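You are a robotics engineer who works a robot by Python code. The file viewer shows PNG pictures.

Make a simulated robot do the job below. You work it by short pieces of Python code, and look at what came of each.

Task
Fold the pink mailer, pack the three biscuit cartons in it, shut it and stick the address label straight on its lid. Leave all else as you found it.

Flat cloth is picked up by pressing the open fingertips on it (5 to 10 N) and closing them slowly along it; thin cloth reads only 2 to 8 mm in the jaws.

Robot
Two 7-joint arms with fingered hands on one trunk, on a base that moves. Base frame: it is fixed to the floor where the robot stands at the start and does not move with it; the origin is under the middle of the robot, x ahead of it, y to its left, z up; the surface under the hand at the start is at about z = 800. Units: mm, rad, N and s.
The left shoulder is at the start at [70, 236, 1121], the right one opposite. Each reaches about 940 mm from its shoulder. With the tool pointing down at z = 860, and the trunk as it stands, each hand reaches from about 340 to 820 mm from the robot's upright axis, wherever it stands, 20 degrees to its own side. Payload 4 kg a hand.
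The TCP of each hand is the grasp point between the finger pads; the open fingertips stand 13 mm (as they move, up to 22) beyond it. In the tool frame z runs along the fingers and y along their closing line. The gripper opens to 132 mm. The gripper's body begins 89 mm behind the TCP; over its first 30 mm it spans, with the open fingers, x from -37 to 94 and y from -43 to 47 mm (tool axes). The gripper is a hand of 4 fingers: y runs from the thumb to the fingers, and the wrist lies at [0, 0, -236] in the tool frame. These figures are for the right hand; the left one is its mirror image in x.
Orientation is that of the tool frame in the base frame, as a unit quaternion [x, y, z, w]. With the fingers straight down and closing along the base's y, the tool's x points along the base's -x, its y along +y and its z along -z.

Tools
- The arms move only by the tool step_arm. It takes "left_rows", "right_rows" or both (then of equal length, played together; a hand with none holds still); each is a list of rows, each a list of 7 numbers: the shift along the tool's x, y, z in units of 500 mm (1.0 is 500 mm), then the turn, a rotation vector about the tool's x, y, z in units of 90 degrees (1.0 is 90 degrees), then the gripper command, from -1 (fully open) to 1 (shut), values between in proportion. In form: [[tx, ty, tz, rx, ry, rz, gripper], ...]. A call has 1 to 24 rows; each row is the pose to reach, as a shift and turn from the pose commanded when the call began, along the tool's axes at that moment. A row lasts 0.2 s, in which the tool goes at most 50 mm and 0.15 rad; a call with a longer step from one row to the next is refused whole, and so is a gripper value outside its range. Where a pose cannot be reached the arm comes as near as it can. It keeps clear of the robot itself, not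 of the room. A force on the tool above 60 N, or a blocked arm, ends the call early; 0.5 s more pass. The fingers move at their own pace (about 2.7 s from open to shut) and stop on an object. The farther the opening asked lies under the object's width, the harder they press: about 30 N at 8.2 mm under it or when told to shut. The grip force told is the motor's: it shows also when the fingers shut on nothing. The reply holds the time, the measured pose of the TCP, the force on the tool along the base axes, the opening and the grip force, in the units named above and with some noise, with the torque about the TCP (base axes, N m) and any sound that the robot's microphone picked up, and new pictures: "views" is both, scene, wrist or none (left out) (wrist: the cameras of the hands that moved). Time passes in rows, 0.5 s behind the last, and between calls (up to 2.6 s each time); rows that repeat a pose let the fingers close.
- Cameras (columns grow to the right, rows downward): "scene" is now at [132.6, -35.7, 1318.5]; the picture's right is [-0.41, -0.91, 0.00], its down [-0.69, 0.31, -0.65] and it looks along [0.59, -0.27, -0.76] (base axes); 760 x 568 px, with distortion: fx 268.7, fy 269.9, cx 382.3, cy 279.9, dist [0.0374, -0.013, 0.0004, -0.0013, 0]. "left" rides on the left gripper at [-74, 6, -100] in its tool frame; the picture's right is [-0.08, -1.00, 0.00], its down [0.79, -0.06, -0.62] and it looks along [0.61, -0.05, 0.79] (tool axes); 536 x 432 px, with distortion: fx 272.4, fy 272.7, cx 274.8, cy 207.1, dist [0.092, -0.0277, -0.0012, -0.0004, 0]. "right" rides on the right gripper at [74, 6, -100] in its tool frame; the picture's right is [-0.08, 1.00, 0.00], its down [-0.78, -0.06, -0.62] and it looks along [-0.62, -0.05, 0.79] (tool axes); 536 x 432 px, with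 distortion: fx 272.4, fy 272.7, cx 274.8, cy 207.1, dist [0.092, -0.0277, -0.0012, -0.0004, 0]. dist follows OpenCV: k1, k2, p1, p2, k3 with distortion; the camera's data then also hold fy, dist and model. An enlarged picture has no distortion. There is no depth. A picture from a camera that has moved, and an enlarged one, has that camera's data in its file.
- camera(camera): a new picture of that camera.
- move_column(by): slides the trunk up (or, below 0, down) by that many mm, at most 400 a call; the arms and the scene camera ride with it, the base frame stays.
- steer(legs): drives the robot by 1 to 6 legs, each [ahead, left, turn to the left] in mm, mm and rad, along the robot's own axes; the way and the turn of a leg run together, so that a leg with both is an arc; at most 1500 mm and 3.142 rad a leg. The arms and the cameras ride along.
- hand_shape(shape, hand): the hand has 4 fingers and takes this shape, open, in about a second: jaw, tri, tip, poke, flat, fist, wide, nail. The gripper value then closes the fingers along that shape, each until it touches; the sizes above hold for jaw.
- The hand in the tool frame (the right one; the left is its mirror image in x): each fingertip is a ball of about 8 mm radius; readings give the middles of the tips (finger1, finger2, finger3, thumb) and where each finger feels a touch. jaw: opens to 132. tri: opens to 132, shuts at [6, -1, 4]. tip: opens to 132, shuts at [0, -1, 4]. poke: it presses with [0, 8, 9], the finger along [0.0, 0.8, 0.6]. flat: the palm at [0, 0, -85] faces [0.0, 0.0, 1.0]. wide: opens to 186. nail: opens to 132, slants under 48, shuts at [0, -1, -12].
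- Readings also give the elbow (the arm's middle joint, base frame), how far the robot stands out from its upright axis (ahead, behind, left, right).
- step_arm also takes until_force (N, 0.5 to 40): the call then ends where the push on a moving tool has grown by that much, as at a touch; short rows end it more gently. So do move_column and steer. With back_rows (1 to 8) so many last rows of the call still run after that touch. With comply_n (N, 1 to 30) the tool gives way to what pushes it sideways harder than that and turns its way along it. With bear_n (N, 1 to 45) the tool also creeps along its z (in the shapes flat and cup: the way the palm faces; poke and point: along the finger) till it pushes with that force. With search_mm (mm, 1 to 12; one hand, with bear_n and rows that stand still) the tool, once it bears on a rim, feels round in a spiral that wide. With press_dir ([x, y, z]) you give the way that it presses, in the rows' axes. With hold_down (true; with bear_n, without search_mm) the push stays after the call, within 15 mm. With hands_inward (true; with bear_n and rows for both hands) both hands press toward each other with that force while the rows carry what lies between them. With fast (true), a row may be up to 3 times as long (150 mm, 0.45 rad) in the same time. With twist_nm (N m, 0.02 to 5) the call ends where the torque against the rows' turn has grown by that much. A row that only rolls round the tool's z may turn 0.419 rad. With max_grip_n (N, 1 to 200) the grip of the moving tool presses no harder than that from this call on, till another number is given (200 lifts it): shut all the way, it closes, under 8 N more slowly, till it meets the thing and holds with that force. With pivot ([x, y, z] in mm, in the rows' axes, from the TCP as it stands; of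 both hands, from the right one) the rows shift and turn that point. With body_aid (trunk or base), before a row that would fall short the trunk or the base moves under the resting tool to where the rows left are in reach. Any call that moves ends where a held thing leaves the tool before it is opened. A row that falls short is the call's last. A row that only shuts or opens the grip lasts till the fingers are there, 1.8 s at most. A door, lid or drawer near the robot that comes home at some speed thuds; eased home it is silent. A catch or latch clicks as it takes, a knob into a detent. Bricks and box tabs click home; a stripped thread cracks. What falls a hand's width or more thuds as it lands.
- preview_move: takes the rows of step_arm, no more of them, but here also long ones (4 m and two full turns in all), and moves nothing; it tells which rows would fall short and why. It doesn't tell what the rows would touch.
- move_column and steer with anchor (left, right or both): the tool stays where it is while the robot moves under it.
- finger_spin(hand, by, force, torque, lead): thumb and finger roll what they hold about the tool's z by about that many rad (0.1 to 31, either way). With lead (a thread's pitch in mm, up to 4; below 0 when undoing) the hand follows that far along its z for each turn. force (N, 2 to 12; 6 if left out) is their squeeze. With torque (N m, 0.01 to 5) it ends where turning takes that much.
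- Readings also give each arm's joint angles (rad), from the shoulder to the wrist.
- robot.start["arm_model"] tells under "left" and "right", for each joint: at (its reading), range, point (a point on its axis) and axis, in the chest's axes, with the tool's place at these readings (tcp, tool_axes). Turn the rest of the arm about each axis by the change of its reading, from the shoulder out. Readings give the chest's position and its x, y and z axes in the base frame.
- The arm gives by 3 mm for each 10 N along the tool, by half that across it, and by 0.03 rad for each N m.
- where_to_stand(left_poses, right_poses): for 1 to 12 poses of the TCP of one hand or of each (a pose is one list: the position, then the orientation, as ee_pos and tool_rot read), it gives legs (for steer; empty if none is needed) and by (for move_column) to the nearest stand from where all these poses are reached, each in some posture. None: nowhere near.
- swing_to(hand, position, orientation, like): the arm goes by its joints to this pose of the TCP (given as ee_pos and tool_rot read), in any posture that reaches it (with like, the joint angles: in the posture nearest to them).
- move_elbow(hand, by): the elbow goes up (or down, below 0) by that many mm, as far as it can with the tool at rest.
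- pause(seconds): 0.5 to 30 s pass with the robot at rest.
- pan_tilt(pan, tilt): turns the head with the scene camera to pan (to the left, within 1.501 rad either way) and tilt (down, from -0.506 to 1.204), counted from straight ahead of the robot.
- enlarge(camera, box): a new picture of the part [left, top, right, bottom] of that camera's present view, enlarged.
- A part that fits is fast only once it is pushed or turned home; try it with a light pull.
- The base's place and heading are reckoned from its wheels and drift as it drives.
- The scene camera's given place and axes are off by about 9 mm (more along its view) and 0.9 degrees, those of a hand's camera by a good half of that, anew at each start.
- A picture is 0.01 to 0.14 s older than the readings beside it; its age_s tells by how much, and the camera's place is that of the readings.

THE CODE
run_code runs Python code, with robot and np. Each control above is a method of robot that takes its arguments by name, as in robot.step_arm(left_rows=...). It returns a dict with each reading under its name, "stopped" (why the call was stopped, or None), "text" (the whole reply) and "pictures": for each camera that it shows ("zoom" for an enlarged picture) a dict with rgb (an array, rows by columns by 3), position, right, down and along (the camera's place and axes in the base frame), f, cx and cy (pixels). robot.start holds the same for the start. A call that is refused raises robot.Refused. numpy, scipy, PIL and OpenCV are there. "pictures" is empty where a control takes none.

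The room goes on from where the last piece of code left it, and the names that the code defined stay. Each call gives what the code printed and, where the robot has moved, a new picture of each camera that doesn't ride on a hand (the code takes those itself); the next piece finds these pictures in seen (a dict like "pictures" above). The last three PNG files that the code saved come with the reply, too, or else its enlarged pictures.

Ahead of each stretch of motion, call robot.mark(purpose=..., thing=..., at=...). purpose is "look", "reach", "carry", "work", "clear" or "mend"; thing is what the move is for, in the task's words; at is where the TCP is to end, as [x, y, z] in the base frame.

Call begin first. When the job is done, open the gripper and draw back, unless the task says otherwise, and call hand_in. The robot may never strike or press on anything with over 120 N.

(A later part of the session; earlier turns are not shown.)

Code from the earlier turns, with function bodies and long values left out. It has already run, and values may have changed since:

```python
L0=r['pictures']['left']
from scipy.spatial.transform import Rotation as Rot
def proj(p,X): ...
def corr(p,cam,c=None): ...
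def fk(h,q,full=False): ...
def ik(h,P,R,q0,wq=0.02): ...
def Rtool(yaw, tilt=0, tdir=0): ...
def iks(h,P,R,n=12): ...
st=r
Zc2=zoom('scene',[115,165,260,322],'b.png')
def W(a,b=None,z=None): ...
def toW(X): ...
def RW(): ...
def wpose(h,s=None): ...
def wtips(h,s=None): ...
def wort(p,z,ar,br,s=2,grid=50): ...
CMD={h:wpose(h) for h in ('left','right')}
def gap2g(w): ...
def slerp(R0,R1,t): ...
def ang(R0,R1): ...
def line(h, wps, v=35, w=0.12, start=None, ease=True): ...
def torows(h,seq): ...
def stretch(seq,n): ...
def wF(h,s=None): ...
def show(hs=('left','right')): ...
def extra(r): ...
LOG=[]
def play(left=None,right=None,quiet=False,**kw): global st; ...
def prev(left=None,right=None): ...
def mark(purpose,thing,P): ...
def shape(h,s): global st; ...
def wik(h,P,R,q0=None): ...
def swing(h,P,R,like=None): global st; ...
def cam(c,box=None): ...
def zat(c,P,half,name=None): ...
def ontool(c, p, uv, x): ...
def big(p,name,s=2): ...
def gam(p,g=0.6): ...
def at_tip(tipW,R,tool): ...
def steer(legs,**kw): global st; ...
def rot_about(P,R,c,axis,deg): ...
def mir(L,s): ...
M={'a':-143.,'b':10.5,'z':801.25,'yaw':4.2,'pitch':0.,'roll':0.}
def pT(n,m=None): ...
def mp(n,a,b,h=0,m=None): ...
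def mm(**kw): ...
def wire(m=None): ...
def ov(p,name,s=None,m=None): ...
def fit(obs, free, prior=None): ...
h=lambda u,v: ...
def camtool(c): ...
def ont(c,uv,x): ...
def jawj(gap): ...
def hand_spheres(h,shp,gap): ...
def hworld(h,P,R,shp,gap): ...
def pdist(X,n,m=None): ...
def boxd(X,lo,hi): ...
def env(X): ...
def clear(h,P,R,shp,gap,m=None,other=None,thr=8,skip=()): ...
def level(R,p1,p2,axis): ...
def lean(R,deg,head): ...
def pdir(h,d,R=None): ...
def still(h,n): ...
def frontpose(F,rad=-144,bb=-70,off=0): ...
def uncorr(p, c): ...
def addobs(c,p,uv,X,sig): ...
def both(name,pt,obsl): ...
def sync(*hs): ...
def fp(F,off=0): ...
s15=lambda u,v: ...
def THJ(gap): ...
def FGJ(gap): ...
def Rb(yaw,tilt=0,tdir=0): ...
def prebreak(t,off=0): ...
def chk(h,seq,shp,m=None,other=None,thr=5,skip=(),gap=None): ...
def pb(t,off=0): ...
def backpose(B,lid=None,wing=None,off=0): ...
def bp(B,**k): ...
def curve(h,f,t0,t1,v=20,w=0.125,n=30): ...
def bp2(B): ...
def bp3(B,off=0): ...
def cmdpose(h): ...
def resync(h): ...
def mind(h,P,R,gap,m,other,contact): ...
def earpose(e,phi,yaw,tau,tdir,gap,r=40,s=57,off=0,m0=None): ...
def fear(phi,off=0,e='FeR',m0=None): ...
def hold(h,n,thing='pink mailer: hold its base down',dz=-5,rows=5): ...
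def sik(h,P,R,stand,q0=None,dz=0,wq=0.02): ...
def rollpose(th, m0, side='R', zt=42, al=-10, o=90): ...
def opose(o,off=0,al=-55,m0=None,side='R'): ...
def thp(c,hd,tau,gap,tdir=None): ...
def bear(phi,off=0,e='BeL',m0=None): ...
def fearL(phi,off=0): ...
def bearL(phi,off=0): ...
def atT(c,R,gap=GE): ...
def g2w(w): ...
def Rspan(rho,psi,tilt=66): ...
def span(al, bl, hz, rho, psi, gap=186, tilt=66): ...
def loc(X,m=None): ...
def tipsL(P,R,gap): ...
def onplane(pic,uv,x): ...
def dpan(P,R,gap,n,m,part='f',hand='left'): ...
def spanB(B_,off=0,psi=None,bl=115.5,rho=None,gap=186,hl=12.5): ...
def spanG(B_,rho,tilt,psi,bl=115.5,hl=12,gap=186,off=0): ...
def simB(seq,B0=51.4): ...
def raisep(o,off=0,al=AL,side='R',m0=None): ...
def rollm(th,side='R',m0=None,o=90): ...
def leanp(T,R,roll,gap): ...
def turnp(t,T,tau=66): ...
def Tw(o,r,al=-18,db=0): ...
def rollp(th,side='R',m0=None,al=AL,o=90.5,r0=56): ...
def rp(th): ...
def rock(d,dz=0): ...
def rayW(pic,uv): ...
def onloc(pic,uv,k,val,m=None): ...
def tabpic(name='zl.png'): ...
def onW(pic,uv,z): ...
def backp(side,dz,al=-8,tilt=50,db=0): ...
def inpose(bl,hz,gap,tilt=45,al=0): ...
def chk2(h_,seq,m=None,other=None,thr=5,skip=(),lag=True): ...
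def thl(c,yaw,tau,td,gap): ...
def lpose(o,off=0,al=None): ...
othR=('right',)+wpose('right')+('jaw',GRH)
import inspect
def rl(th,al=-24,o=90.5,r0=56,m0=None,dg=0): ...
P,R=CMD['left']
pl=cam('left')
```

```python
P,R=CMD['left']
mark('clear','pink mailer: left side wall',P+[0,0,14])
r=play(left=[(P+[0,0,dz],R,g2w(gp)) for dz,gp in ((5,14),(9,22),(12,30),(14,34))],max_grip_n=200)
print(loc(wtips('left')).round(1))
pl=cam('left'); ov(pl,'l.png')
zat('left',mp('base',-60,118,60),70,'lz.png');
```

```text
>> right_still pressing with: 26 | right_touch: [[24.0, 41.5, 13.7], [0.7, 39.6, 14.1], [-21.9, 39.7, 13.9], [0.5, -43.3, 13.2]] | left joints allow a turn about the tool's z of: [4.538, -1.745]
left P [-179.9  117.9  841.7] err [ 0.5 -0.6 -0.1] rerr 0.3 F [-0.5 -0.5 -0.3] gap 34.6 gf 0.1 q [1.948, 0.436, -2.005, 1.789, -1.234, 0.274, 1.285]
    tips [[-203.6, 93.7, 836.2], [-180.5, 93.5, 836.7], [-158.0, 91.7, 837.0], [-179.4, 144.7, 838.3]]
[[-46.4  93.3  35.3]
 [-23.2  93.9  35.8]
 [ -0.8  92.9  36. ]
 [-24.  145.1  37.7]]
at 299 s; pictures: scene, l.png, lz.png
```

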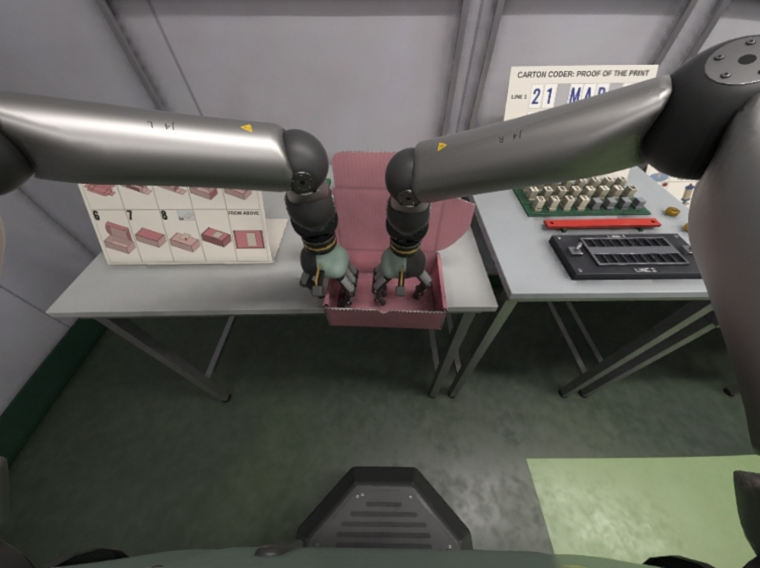

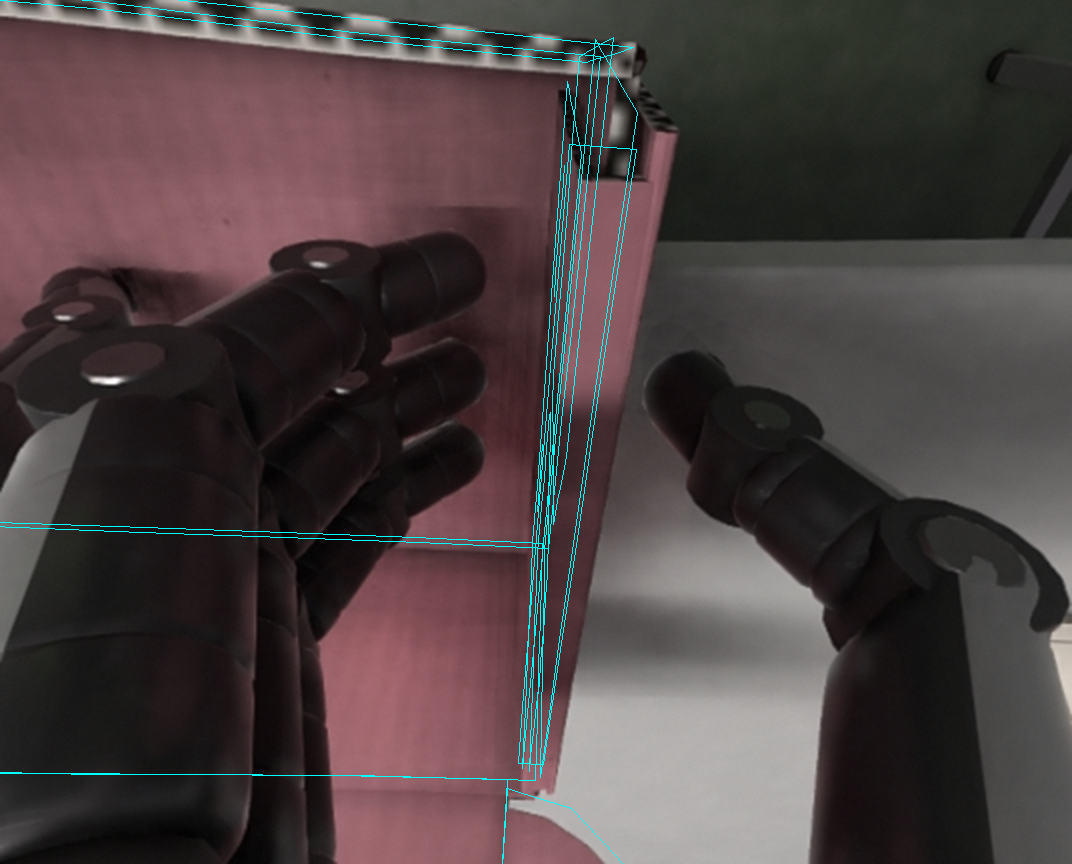

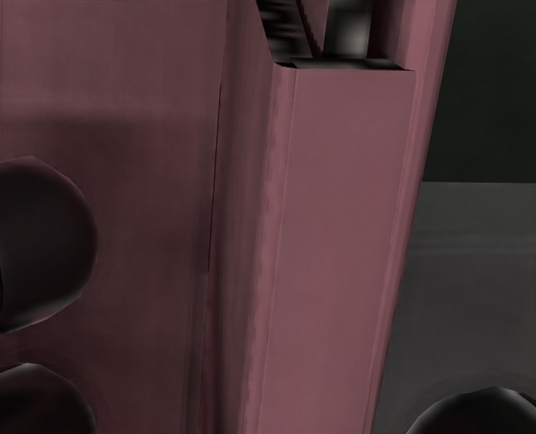

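```python
M.update(oL=88.5)
P,R=CMD['left']
A=backp('L',6,al=-2,tilt=48,db=4)
print(A[0])
up=(np.array([P[0]+4,P[1],897]),R,g2w(34))
mid=(np.array([A[0][0],97,916]),Rb(-90,20,-90),g2w(5))
seq=line('left',[up,mid,A],v=28,w=0.12)
chk2('left',seq,M,othR,thr=6)
for dz in (0,-10,-17):
    B_=backp('L',dz,al=-2,tilt=48,db=4); print(dz,B_[0].round(1),clear('left',B_[0],B_[1],'jaw',0,M,othR,thr=8))
prev(left=seq)
print(len(seq),[round((1-s[2])*93) for s in seq],[round(s[0][2]) for s in seq])
print(jawj(0))
```

```text
[-159.8   77.6  905.3]
0 [-159.8   77.5  899.3] {'oL:th1': 2.2, 'sL:th1': 2.2, 'iL:th1': 2.6}
-10 [-159.8   77.5  889.3] {'FeL:th1': 3.5, 'BeL:th1': 6.4, 'oL:th1': -6.6, 'sL:th0': 4.0, 'sL:th1': -7.8, 'iL:th0': 4.0, 'iL:th1': -6.0}
-17 [-159.8   77.4  882.3] {'FeL:th1': -1.2, 'BeL:th1': 1.5, 'oL:th1': -7.9, 'sL:th0': 4.7, 'sL:th1': -7.7, 'iL:th0': 3.8, 'iL:th1': -7.1}
every row is in reach
left fingertips at the last pose, as now bent (base frame): [[239.0, -284.0, 919.0], [260.0, -293.0, 919.0], [281.0, -302.0, 920.0], [274.0, -260.0, 882.0]]
11 [34, 34, 32, 23, 14, 5, 4, 3, 2, 1, 0] [860, 880, 898, 904, 910, 916, 913, 911, 909, 907, 905]
[[  8.   5.]
 [ 26.  -8.]
 [ 43. -42.]
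 [-10.   4.]
 [-24. -10.]
 [-48. -40.]]
at 299 s; pictures: scene
```

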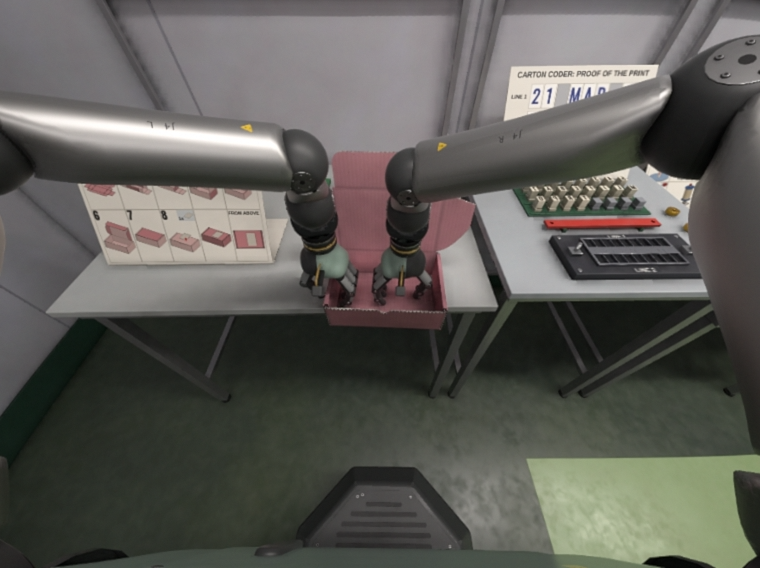

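```python
A=backp('L',-2,al=-2,tilt=48,db=4)
seq=line('left',[up,mid,A],v=28,w=0.12)
mark('reach','pink mailer: top of the left side wall',A[0])
r=play(left=seq,quiet=True)
mark('work','pink mailer: press the left side wall down till its tabs click',A[0]+[0,0,-16])
r=play(left=[(A[0]+[0,0,-d],A[1],1.0) for d in np.arange(3,25,3)],until_force=14)
print(loc(wtips('left')).round(1))
zat('scene',mp('base',0,110,60),60,'s.png');
```

```text
>> right_still pressing with: 26 | right_touch: [[23.9, 41.0, 14.7], [0.4, 40.1, 13.8], [-21.7, 39.6, 14.6], [0.8, -43.0, 13.5]] | left joints allow a turn about the tool's z of: [4.363, -2.094]
  >> left_touch: [-, -, -, [-0.4, -32.8, -19.3]] | right_still pressing with: 26 | right_touch: [[24.2, 41.3, 13.7], [0.3, 39.7, 13.5], [-21.8, 40.1, 14.5], [0.5, -42.7, 12.5]] | left joints allow a turn about the tool's z of: [4.363, -2.094] | heard: click, click | stopped in row 7 (left hand): the force on the tool changed by as much as was asked; the commanded pose now lies on the row's line, as far along as the tool got
STOPPED stopped in row 7 (left hand): the force on the tool changed by as much as was asked; the commanded pose now lies on the row's line, as far along as the tool got
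left P [-158.3   78.8  890.1] err [1.2 1.3 1. ] rerr 0.2 F [1.5 1.2 2.9] gap 0.1 gf 30.6 q [1.749, 0.885, -1.874, 1.798, -0.656, 0.555, 1.107]
    tips [[-181.4, 73.8, 889.4], [-158.5, 66.4, 892.5], [-135.4, 71.9, 888.7], [-158.5, 79.2, 886.3]]
[[-23.5  73.8  88.3]
 [ -0.3  67.2  91.3]
 [ 22.6  73.6  87.6]
 [ -0.8  80.1  85.2]]
at 304 s; pictures: scene, s.png
```

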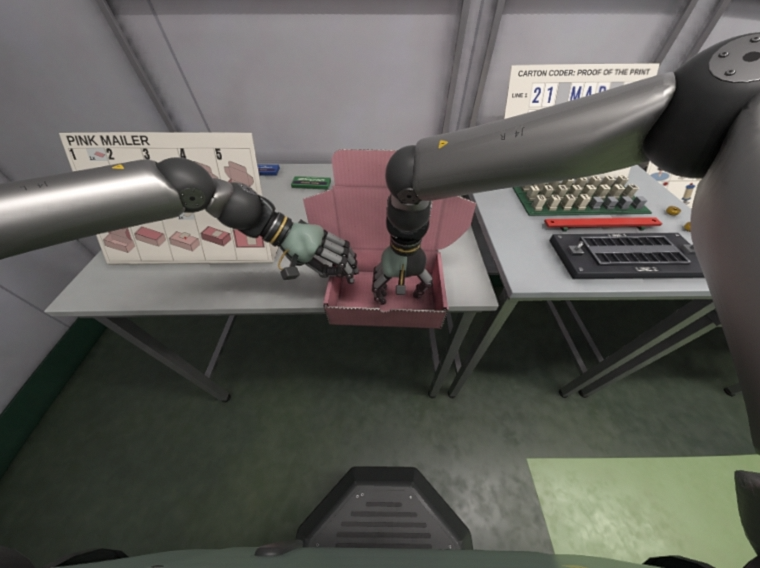

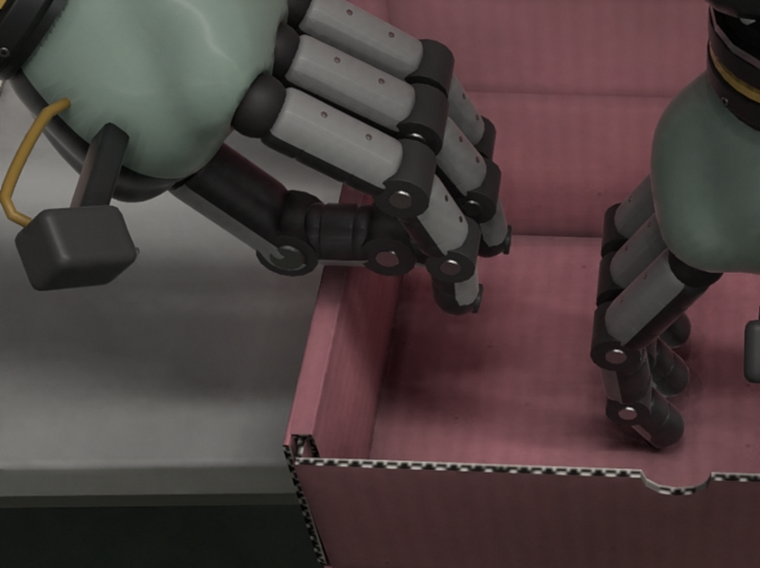

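```python
M.update(oL=90,sL=90,iL=90)
print(st['text'])
print(robot.start['text'][:3000])
p0=robot.start['pictures']['scene']
from PIL import Image
Image.fromarray(p0['rgb']).resize((1520,1136),Image.LANCZOS).save('s0.png')
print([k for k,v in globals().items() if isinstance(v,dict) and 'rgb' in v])
import os; print(os.getcwd(), sorted(os.listdir('.'))[:200])
```

```text
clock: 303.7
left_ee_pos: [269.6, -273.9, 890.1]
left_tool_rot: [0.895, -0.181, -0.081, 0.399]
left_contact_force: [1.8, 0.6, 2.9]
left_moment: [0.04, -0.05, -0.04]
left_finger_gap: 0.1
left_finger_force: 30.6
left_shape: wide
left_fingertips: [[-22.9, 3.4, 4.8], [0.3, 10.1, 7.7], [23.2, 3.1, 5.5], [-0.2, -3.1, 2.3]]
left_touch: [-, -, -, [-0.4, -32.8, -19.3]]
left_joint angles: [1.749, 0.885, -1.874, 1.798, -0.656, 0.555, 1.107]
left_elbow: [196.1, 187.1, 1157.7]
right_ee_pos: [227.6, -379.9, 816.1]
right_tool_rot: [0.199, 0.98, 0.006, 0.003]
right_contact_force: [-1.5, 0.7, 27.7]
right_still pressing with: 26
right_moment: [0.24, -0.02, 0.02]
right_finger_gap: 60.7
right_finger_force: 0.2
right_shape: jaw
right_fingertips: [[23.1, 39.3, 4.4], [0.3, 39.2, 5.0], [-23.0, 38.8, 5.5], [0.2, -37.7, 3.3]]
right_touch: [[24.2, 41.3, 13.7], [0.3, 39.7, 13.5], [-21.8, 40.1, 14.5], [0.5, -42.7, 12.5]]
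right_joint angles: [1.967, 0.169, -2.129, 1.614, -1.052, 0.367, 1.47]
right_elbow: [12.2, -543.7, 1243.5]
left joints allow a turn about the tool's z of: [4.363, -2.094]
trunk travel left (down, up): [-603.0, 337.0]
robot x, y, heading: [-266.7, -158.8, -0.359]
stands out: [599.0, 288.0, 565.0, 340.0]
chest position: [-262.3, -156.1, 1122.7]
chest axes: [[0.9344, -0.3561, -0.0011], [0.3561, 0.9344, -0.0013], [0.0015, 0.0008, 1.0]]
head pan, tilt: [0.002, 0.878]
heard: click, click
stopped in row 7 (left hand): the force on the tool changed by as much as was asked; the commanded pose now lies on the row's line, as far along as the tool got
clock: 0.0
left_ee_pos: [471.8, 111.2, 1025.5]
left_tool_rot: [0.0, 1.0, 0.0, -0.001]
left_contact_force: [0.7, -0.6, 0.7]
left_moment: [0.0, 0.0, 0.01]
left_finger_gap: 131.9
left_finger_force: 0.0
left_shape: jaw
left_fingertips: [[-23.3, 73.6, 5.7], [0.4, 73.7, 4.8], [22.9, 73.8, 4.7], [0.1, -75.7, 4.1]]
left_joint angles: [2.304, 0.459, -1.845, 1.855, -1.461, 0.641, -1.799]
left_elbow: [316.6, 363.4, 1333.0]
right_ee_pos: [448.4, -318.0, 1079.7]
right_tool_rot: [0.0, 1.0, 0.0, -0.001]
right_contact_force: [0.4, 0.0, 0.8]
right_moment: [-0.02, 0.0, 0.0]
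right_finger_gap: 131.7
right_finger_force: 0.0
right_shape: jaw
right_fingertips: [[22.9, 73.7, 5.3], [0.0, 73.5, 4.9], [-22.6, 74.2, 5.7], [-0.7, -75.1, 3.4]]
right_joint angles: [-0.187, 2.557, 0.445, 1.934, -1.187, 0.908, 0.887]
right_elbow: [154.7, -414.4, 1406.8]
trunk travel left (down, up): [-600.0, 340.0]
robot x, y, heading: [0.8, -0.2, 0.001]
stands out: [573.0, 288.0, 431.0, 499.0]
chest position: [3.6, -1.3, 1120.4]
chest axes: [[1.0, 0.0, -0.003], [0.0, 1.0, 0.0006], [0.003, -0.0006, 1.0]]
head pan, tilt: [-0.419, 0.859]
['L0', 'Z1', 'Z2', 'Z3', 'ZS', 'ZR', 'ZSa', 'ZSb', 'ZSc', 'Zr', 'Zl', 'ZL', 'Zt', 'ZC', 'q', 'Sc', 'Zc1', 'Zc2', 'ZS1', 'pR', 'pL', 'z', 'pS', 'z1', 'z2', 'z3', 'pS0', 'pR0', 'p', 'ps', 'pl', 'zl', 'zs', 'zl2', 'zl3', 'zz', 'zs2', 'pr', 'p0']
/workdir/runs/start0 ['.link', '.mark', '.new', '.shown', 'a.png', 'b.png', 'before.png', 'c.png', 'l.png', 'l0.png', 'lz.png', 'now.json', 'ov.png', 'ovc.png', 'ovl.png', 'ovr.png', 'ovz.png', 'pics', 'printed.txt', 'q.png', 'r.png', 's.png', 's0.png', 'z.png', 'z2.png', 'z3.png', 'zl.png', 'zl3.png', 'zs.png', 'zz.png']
at 304 s; pictures: s0.png
```

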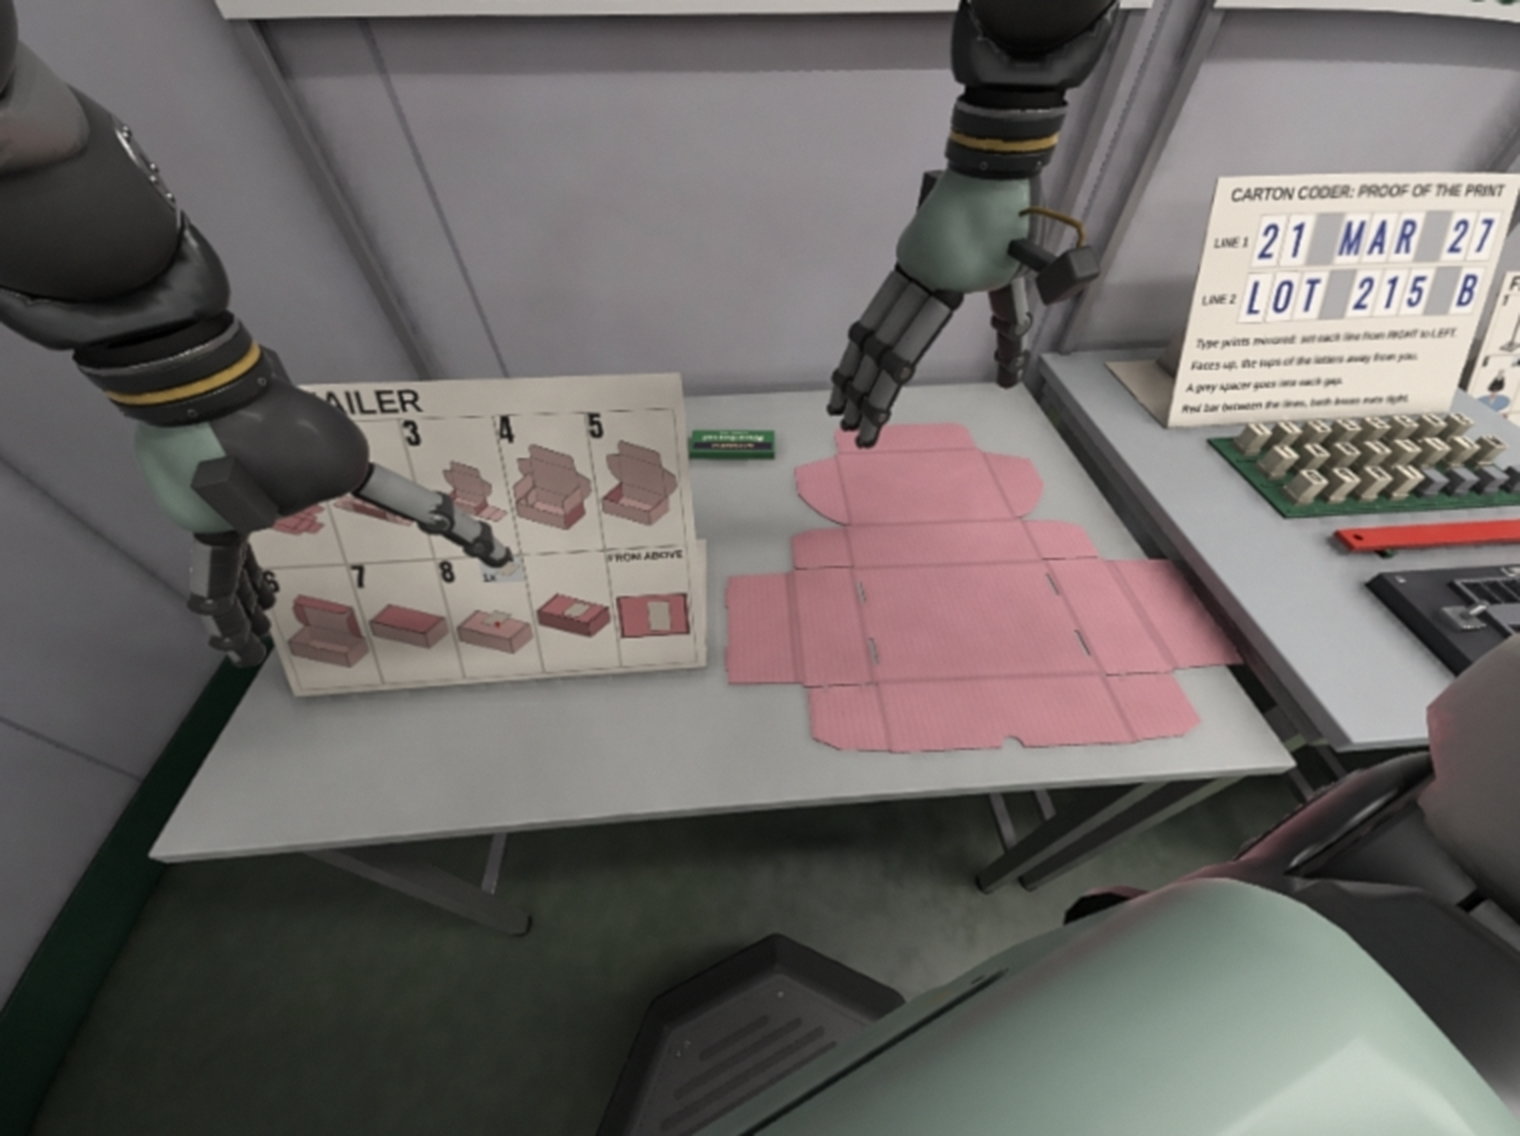

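```python
names=['L0','Z1','Z2','Z3','ZS','ZR','ZSa','ZSb','ZSc','Zr','Zl','ZL','Zt','ZC','Sc','Zc1','Zc2','ZS1','pR','pL','pS','z1','z2','z3']
from PIL import ImageDraw
im=Image.new('RGB',(6*300,4*230))
for i,n in enumerate(names):
    p=globals()[n]; t=Image.fromarray(p['rgb']).resize((300,225)); ImageDraw.Draw(t).text((3,3),n+str(toW(p['position']).round()),fill=(255,255,0)); im.paste(t,((i%6)*300,(i//6)*230))
im.save('a.png')
print(len(os.listdir('pics')),sorted(os.listdir('pics'))[:20])
```

```text
774 ['000_left.json', '000_left.png', '000_right.json', '000_right.png', '000_scene.json', '000_scene.png', '001_scene.json', '001_scene.png', '002_zoom.json', '002_zoom.png', '003_zoom.json', '003_zoom.png', '004_left.json', '004_left.png', '005_right.json', '005_right.png', '006_scene.json', '006_scene.png', '007_zoom.json', '007_zoom.png']
at 304 s; pictures: a.png
```

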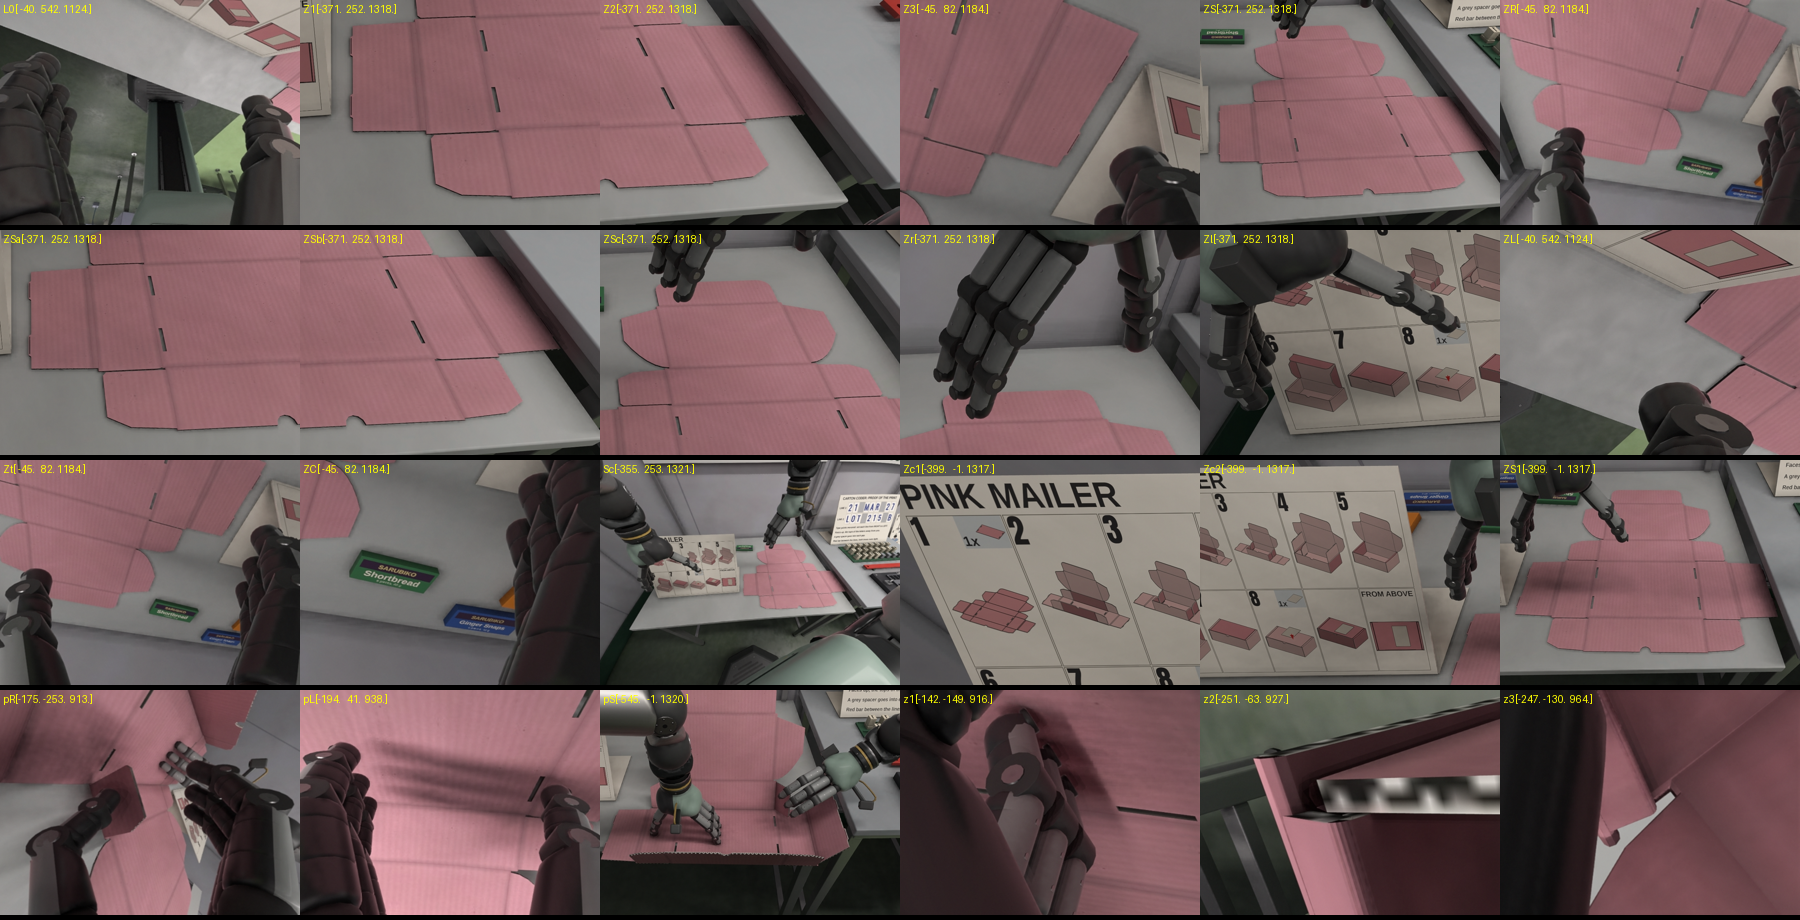

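```python
Image.fromarray(Zc2['rgb']).resize((1520,1136),Image.LANCZOS).save('a.png')
import json,glob
def loadpic(n):
    j=json.load(open(f'pics/{n}.json')); j['rgb']=np.array(Image.open(f'pics/{n}.png').convert('RGB')); return j
j=json.load(open('pics/007_zoom.json')); print(j)
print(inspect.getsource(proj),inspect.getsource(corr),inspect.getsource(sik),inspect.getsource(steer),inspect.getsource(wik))
```

```text
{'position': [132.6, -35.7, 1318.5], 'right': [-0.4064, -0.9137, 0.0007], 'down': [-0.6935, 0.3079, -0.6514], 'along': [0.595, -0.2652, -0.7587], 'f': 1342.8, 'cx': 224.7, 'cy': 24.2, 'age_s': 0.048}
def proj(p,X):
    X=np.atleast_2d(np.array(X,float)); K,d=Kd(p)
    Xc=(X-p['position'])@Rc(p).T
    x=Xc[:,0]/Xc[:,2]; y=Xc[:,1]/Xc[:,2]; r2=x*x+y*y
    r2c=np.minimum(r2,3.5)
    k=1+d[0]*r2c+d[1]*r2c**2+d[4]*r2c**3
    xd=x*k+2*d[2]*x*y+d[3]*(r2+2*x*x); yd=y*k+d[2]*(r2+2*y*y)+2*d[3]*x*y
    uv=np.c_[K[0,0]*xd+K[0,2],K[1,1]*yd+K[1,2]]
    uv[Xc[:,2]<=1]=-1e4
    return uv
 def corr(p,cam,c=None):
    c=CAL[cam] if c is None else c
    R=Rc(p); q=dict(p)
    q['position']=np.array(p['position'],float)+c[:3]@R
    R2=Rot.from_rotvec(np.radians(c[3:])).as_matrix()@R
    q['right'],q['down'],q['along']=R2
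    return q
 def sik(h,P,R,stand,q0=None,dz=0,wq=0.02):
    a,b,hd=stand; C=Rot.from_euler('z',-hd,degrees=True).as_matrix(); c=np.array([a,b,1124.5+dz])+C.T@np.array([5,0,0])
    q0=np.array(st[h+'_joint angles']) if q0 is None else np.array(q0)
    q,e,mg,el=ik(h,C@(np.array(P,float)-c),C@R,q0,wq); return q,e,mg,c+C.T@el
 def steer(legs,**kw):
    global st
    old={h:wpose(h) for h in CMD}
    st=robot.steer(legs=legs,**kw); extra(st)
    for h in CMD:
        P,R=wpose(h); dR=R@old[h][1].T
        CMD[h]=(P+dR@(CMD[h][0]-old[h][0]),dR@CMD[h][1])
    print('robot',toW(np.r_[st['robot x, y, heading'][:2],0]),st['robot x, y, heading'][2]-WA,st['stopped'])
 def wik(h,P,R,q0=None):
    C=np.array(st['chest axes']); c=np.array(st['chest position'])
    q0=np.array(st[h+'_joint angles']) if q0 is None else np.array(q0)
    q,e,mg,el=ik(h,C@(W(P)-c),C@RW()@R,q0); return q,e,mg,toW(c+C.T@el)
at 304 s; pictures: a.png
```

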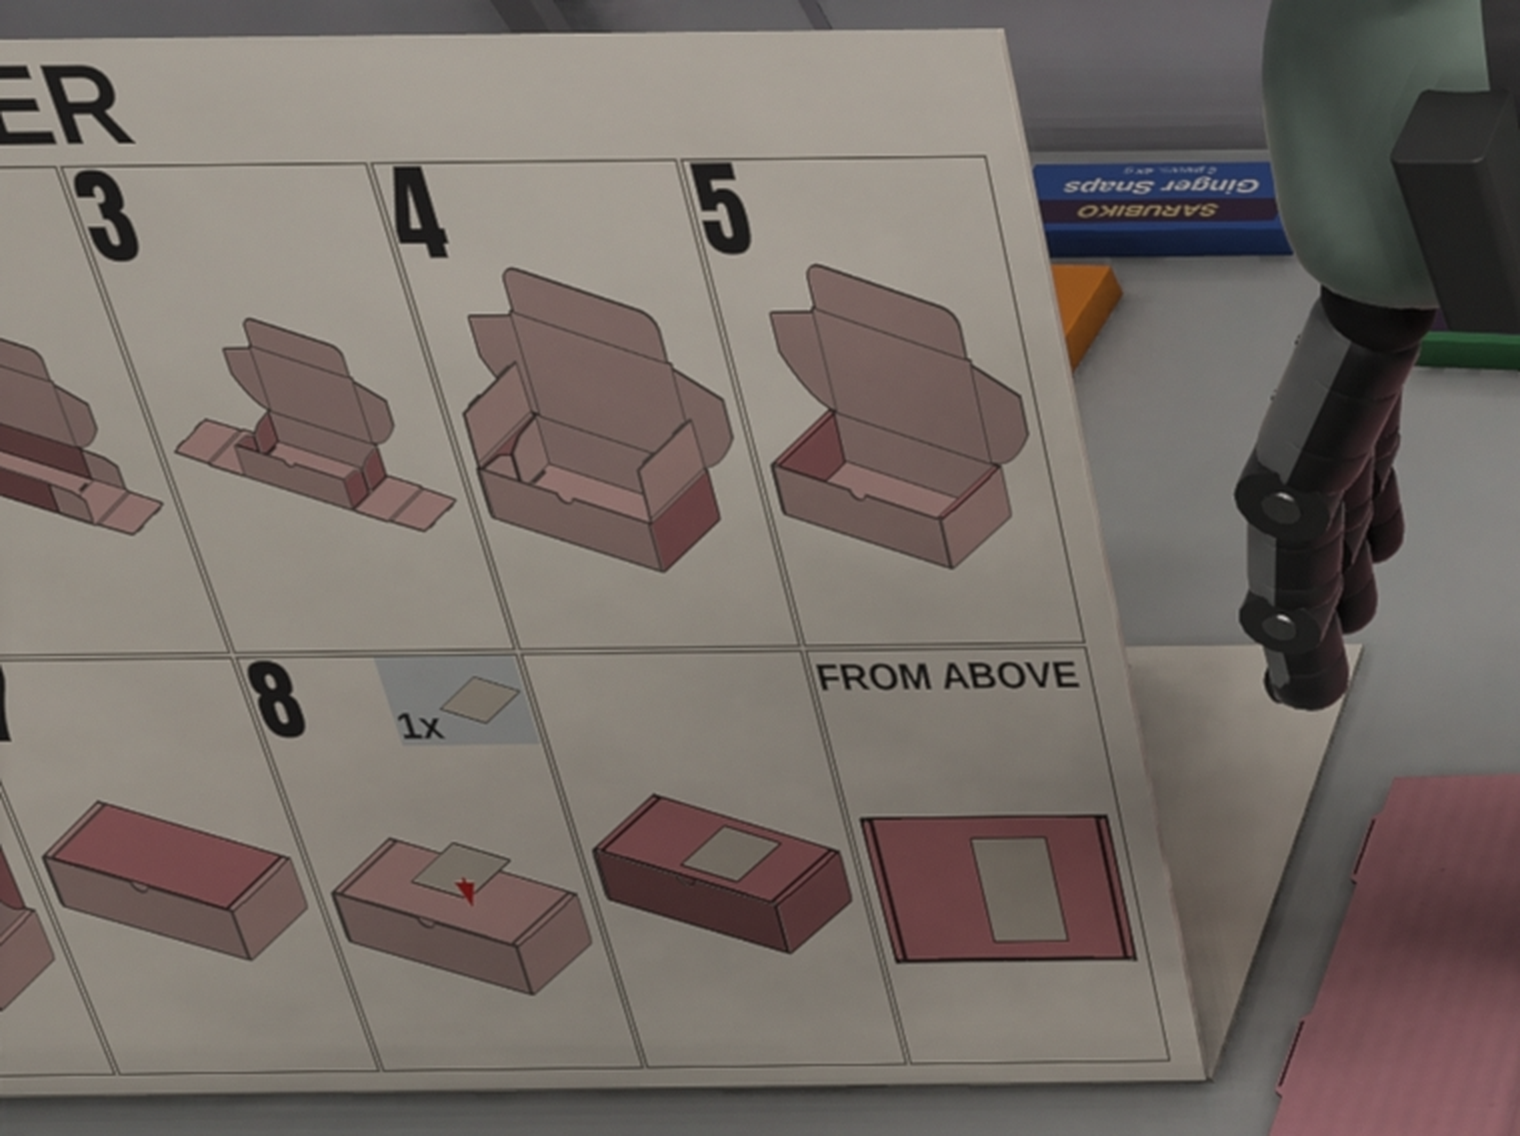

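```python
def cardblock(c,X):
    c0=np.array([-52,0,800.]); u=np.array([162,0,256.]); Lc=np.linalg.norm(u); u/=Lc; n=np.array([u[2],0,-u[0]])
    d=X-c; t=((c0-c)@n)/(d@n)
    if not 0<t<1: return False
    Y=c+t*d; return 0<(Y-c0)@u<Lc and 303<Y[1]<735
res=[]
for f in sorted(glob.glob('pics/*.json')):
    j=json.load(open(f)); n=os.path.basename(f)[:-5]
    p={k:(np.array(v) if isinstance(v,list) else v) for k,v in j.items()}
    im_=Image.open(f[:-5]+'.png'); p['rgb']=np.zeros((im_.size[1],im_.size[0],3),np.uint8)
    c=toW(p['position']); ok=[]
    for X in ([350,560,820],[350,680,820]):
        X=np.array(X,float); uv=proj(p,W(X))[0]
        ok.append(bool(0<uv[0]<im_.size[0] and 0<uv[1]<im_.size[1] and not cardblock(c,X)))
    if any(ok): res.append((n,c.round().tolist(),ok,uv.round().tolist()))
for r_ in res: print(r_)
```

```text
('000_right', [-45.0, 82.0, 1184.0], [True, False], [485.0, 302.0])
('005_right', [-45.0, 82.0, 1184.0], [True, False], [485.0, 302.0])
('011_zoom', [-45.0, 82.0, 1184.0], [True, False], [552.0, 370.0])
('019_zoom', [-45.0, 82.0, 1184.0], [True, False], [518.0, 341.0])
('020_zoom', [-45.0, 82.0, 1184.0], [True, False], [544.0, 308.0])
('036_right', [-160.0, -142.0, 928.0], [True, False], [96.0, 442.0])
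('041_right', [-160.0, -143.0, 928.0], [True, False], [96.0, 442.0])
('043_right', [-160.0, -143.0, 928.0], [True, False], [96.0, 442.0])
('090_left', [-292.0, 32.0, 896.0], [True, False], [575.0, 413.0])
('093_left', [-292.0, 32.0, 896.0], [True, False], [575.0, 413.0])
('112_right', [-0.0, -173.0, 1026.0], [True, True], [453.0, 301.0])
('118_right', [-153.0, -209.0, 1074.0], [True, False], [243.0, 440.0])
('119_left', [-243.0, 27.0, 889.0], [True, False], [549.0, 378.0])
('130_right', [-86.0, -243.0, 1068.0], [True, True], [317.0, 425.0])
('132_zoom', [-86.0, -243.0, 1068.0], [True, True], [275.0, 405.0])
('141_right', [-330.0, -150.0, 951.0], [True, True], [100.0, 353.0])
('146_right', [-330.0, -150.0, 951.0], [True, True], [100.0, 353.0])
('150_right', [-305.0, -148.0, 885.0], [True, True], [86.0, 383.0])
('153_right', [-228.0, -164.0, 941.0], [True, True], [113.0, 354.0])
('156_right', [-158.0, -169.0, 912.0], [True, True], [106.0, 363.0])
('158_right', [-260.0, -159.0, 936.0], [True, True], [105.0, 362.0])
('170_right', [-280.0, -318.0, 887.0], [True, True], [437.0, 168.0])
('176_right', [-262.0, -237.0, 974.0], [True, True], [415.0, 285.0])
('181_right', [-272.0, -334.0, 931.0], [True, True], [429.0, 195.0])
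('182_right', [-272.0, -334.0, 931.0], [True, True], [429.0, 195.0])
('192_right', [-9.0, -216.0, 949.0], [True, True], [415.0, 107.0])
('200_right', [-161.0, -214.0, 1088.0], [True, True], [209.0, 422.0])
('205_right', [-259.0, -230.0, 1004.0], [True, True], [116.0, 427.0])
('211_right', [-73.0, -206.0, 1063.0], [True, True], [350.0, 411.0])
('236_right', [-94.0, -289.0, 883.0], [True, True], [241.0, 285.0])
('241_right', [-189.0, -216.0, 928.0], [True, True], [307.0, 246.0])
('244_right', [-191.0, -134.0, 938.0], [True, True], [372.0, 193.0])
('248_right', [-169.0, -252.0, 915.0], [True, True], [273.0, 267.0])
('257_right', [-361.0, -184.0, 929.0], [True, True], [462.0, 41.0])
('262_right', [-270.0, -145.0, 948.0], [True, True], [367.0, 280.0])
('269_right', [-311.0, -238.0, 865.0], [True, True], [288.0, 114.0])
('274_right', [-297.0, -210.0, 942.0], [True, True], [368.0, 140.0])
('279_right', [-289.0, -146.0, 980.0], [True, True], [430.0, 188.0])
('288_right', [-324.0, -225.0, 919.0], [True, True], [347.0, 135.0])
('352_right', [-332.0, -238.0, 926.0], [True, True], [340.0, 198.0])
('358_right', [-249.0, -211.0, 952.0], [True, True], [357.0, 182.0])
('365_right', [-233.0, -167.0, 980.0], [True, True], [426.0, 26.0])
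('370_right', [-234.0, -147.0, 983.0], [True, True], [421.0, 43.0])
('375_right', [-243.0, -136.0, 957.0], [True, True], [530.0, 243.0])
('434_right', [-243.0, -143.0, 977.0], [True, True], [413.0, 202.0])
('440_right', [-244.0, -140.0, 962.0], [True, True], [419.0, 203.0])
('452_right', [-241.0, -132.0, 964.0], [True, True], [455.0, 213.0])
at 304 s; pictures: none, as the robot has not moved
```

```python
def loadpic(n):
    j=json.load(open(f'pics/{n}.json')); p={k:(np.array(v) if isinstance(v,list) else v) for k,v in j.items()}
    p['rgb']=np.array(Image.open(f'pics/{n}.png').convert('RGB')); return p
im=Image.new('RGB',(4*400,3*400))
for i,n in enumerate(['112_right','130_right','132_zoom','192_right','200_right','211_right','176_right','236_right','241_right','248_right','020_zoom','118_right']):
    p=loadpic(n); uv=proj(p,W(np.array([350,600,820.])))[0]; hw=60 if 'zoom' not in n else 150
    t=Image.fromarray(p['rgb']).crop((int(uv[0]-hw),int(uv[1]-hw),int(uv[0]+hw),int(uv[1]+hw))).resize((400,400),Image.LANCZOS)
    ImageDraw.Draw(t).text((3,3),n,fill=(255,255,0)); im.paste(t,((i%4)*400,(i//4)*400))
im.save('a.png')
```

```text
at 304 s; pictures: a.png
```

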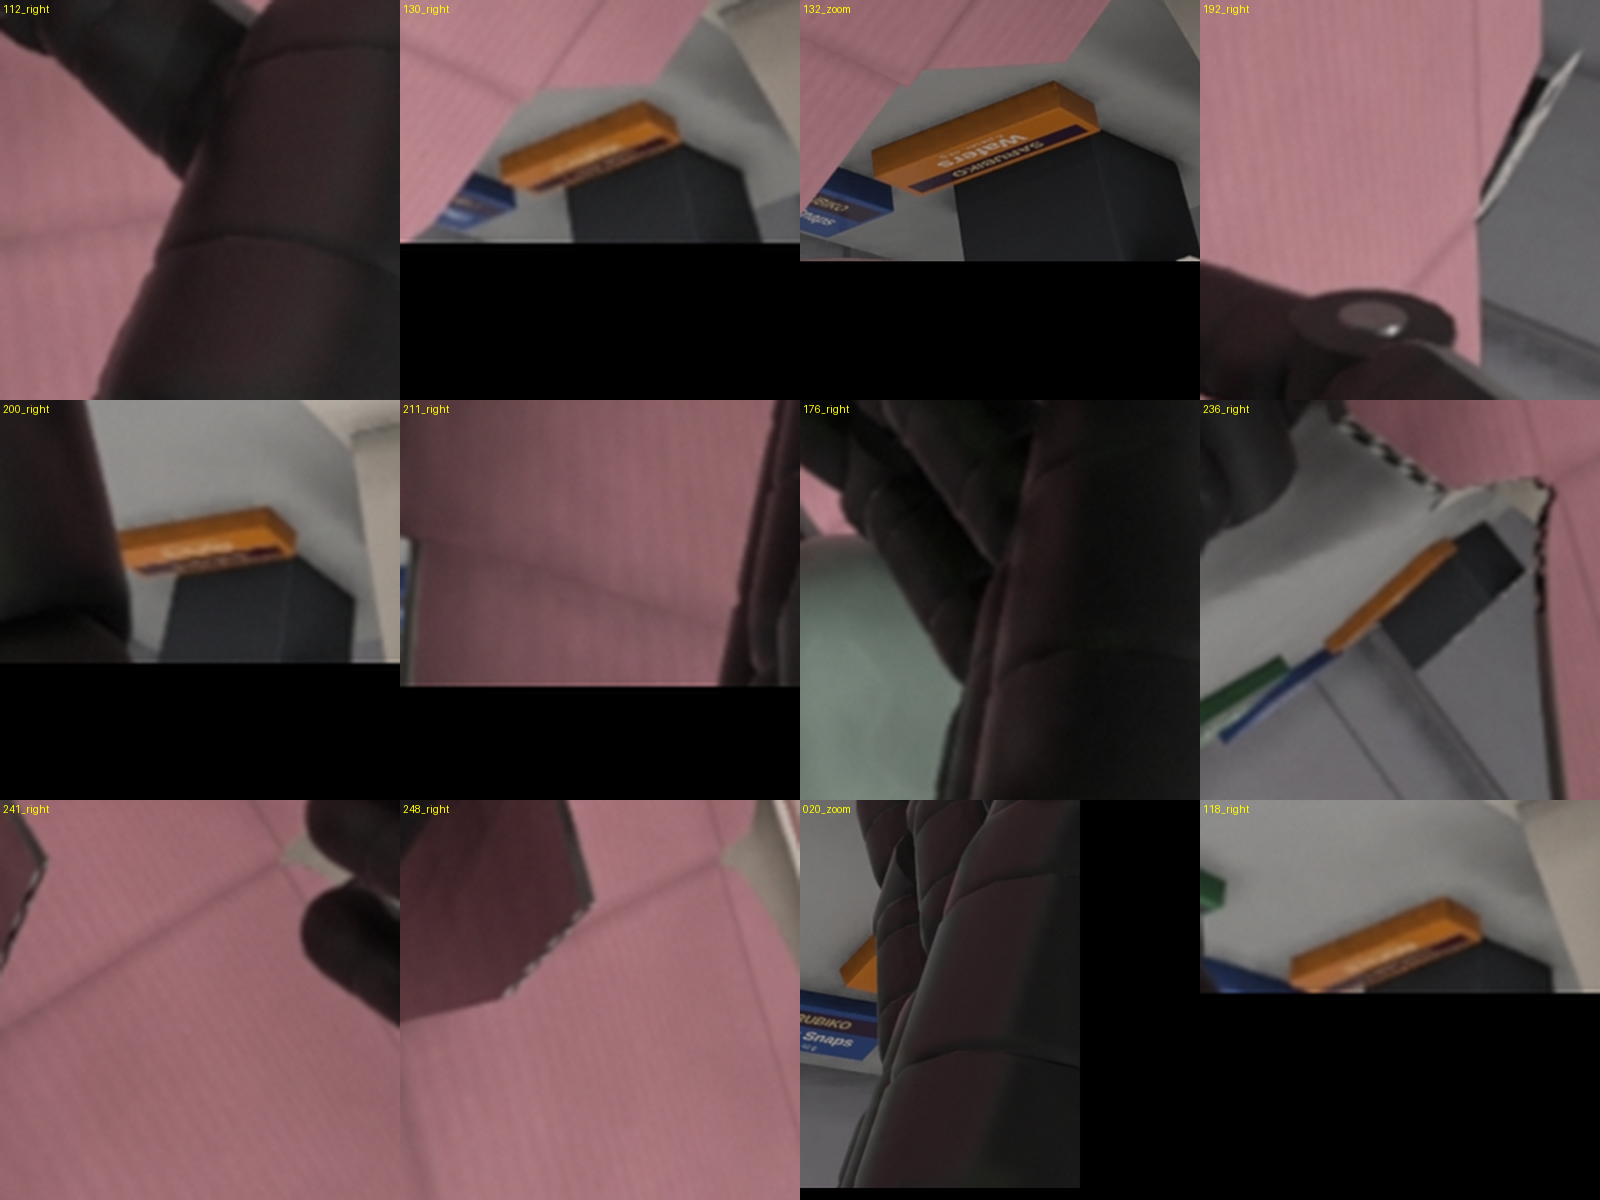

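```python
p=corr(loadpic('132_zoom'),'right'); Image.fromarray(p['rgb']).resize((1072,864),Image.LANCZOS).save('a.png')
Image.fromarray(L0['rgb']).resize((1072,864),Image.LANCZOS).save('b.png')
def pose7(P,R): return [float(x) for x in np.r_[W(np.array(P,float)),Rot.from_matrix(RW()@R).as_quat()]]
for name,P,R in [('blue0',(457,485,815),Rtool(180)),('blue30',(457,485,815),Rtool(180,30,20)),('orange',(320,528,815),Rtool(-90)),('green',(330,270,815),Rtool(180))]:
    r=robot.where_to_stand(left_poses=[pose7(P,R)]); print(name,r['text'])
```

```text
blue0 legs: [[450.0, 225.0, 0.0], [0.0, 0.0, -0.524]]
by: 0.0
blue30 legs: [[450.0, 150.0, 0.0]]
by: 0.0
orange legs: [[450.0, 150.0, 0.0]]
by: 0.0
green legs: [[450.0, 150.0, 0.0]]
by: 0.0
at 306 s; pictures: scene, a.png, b.png
```

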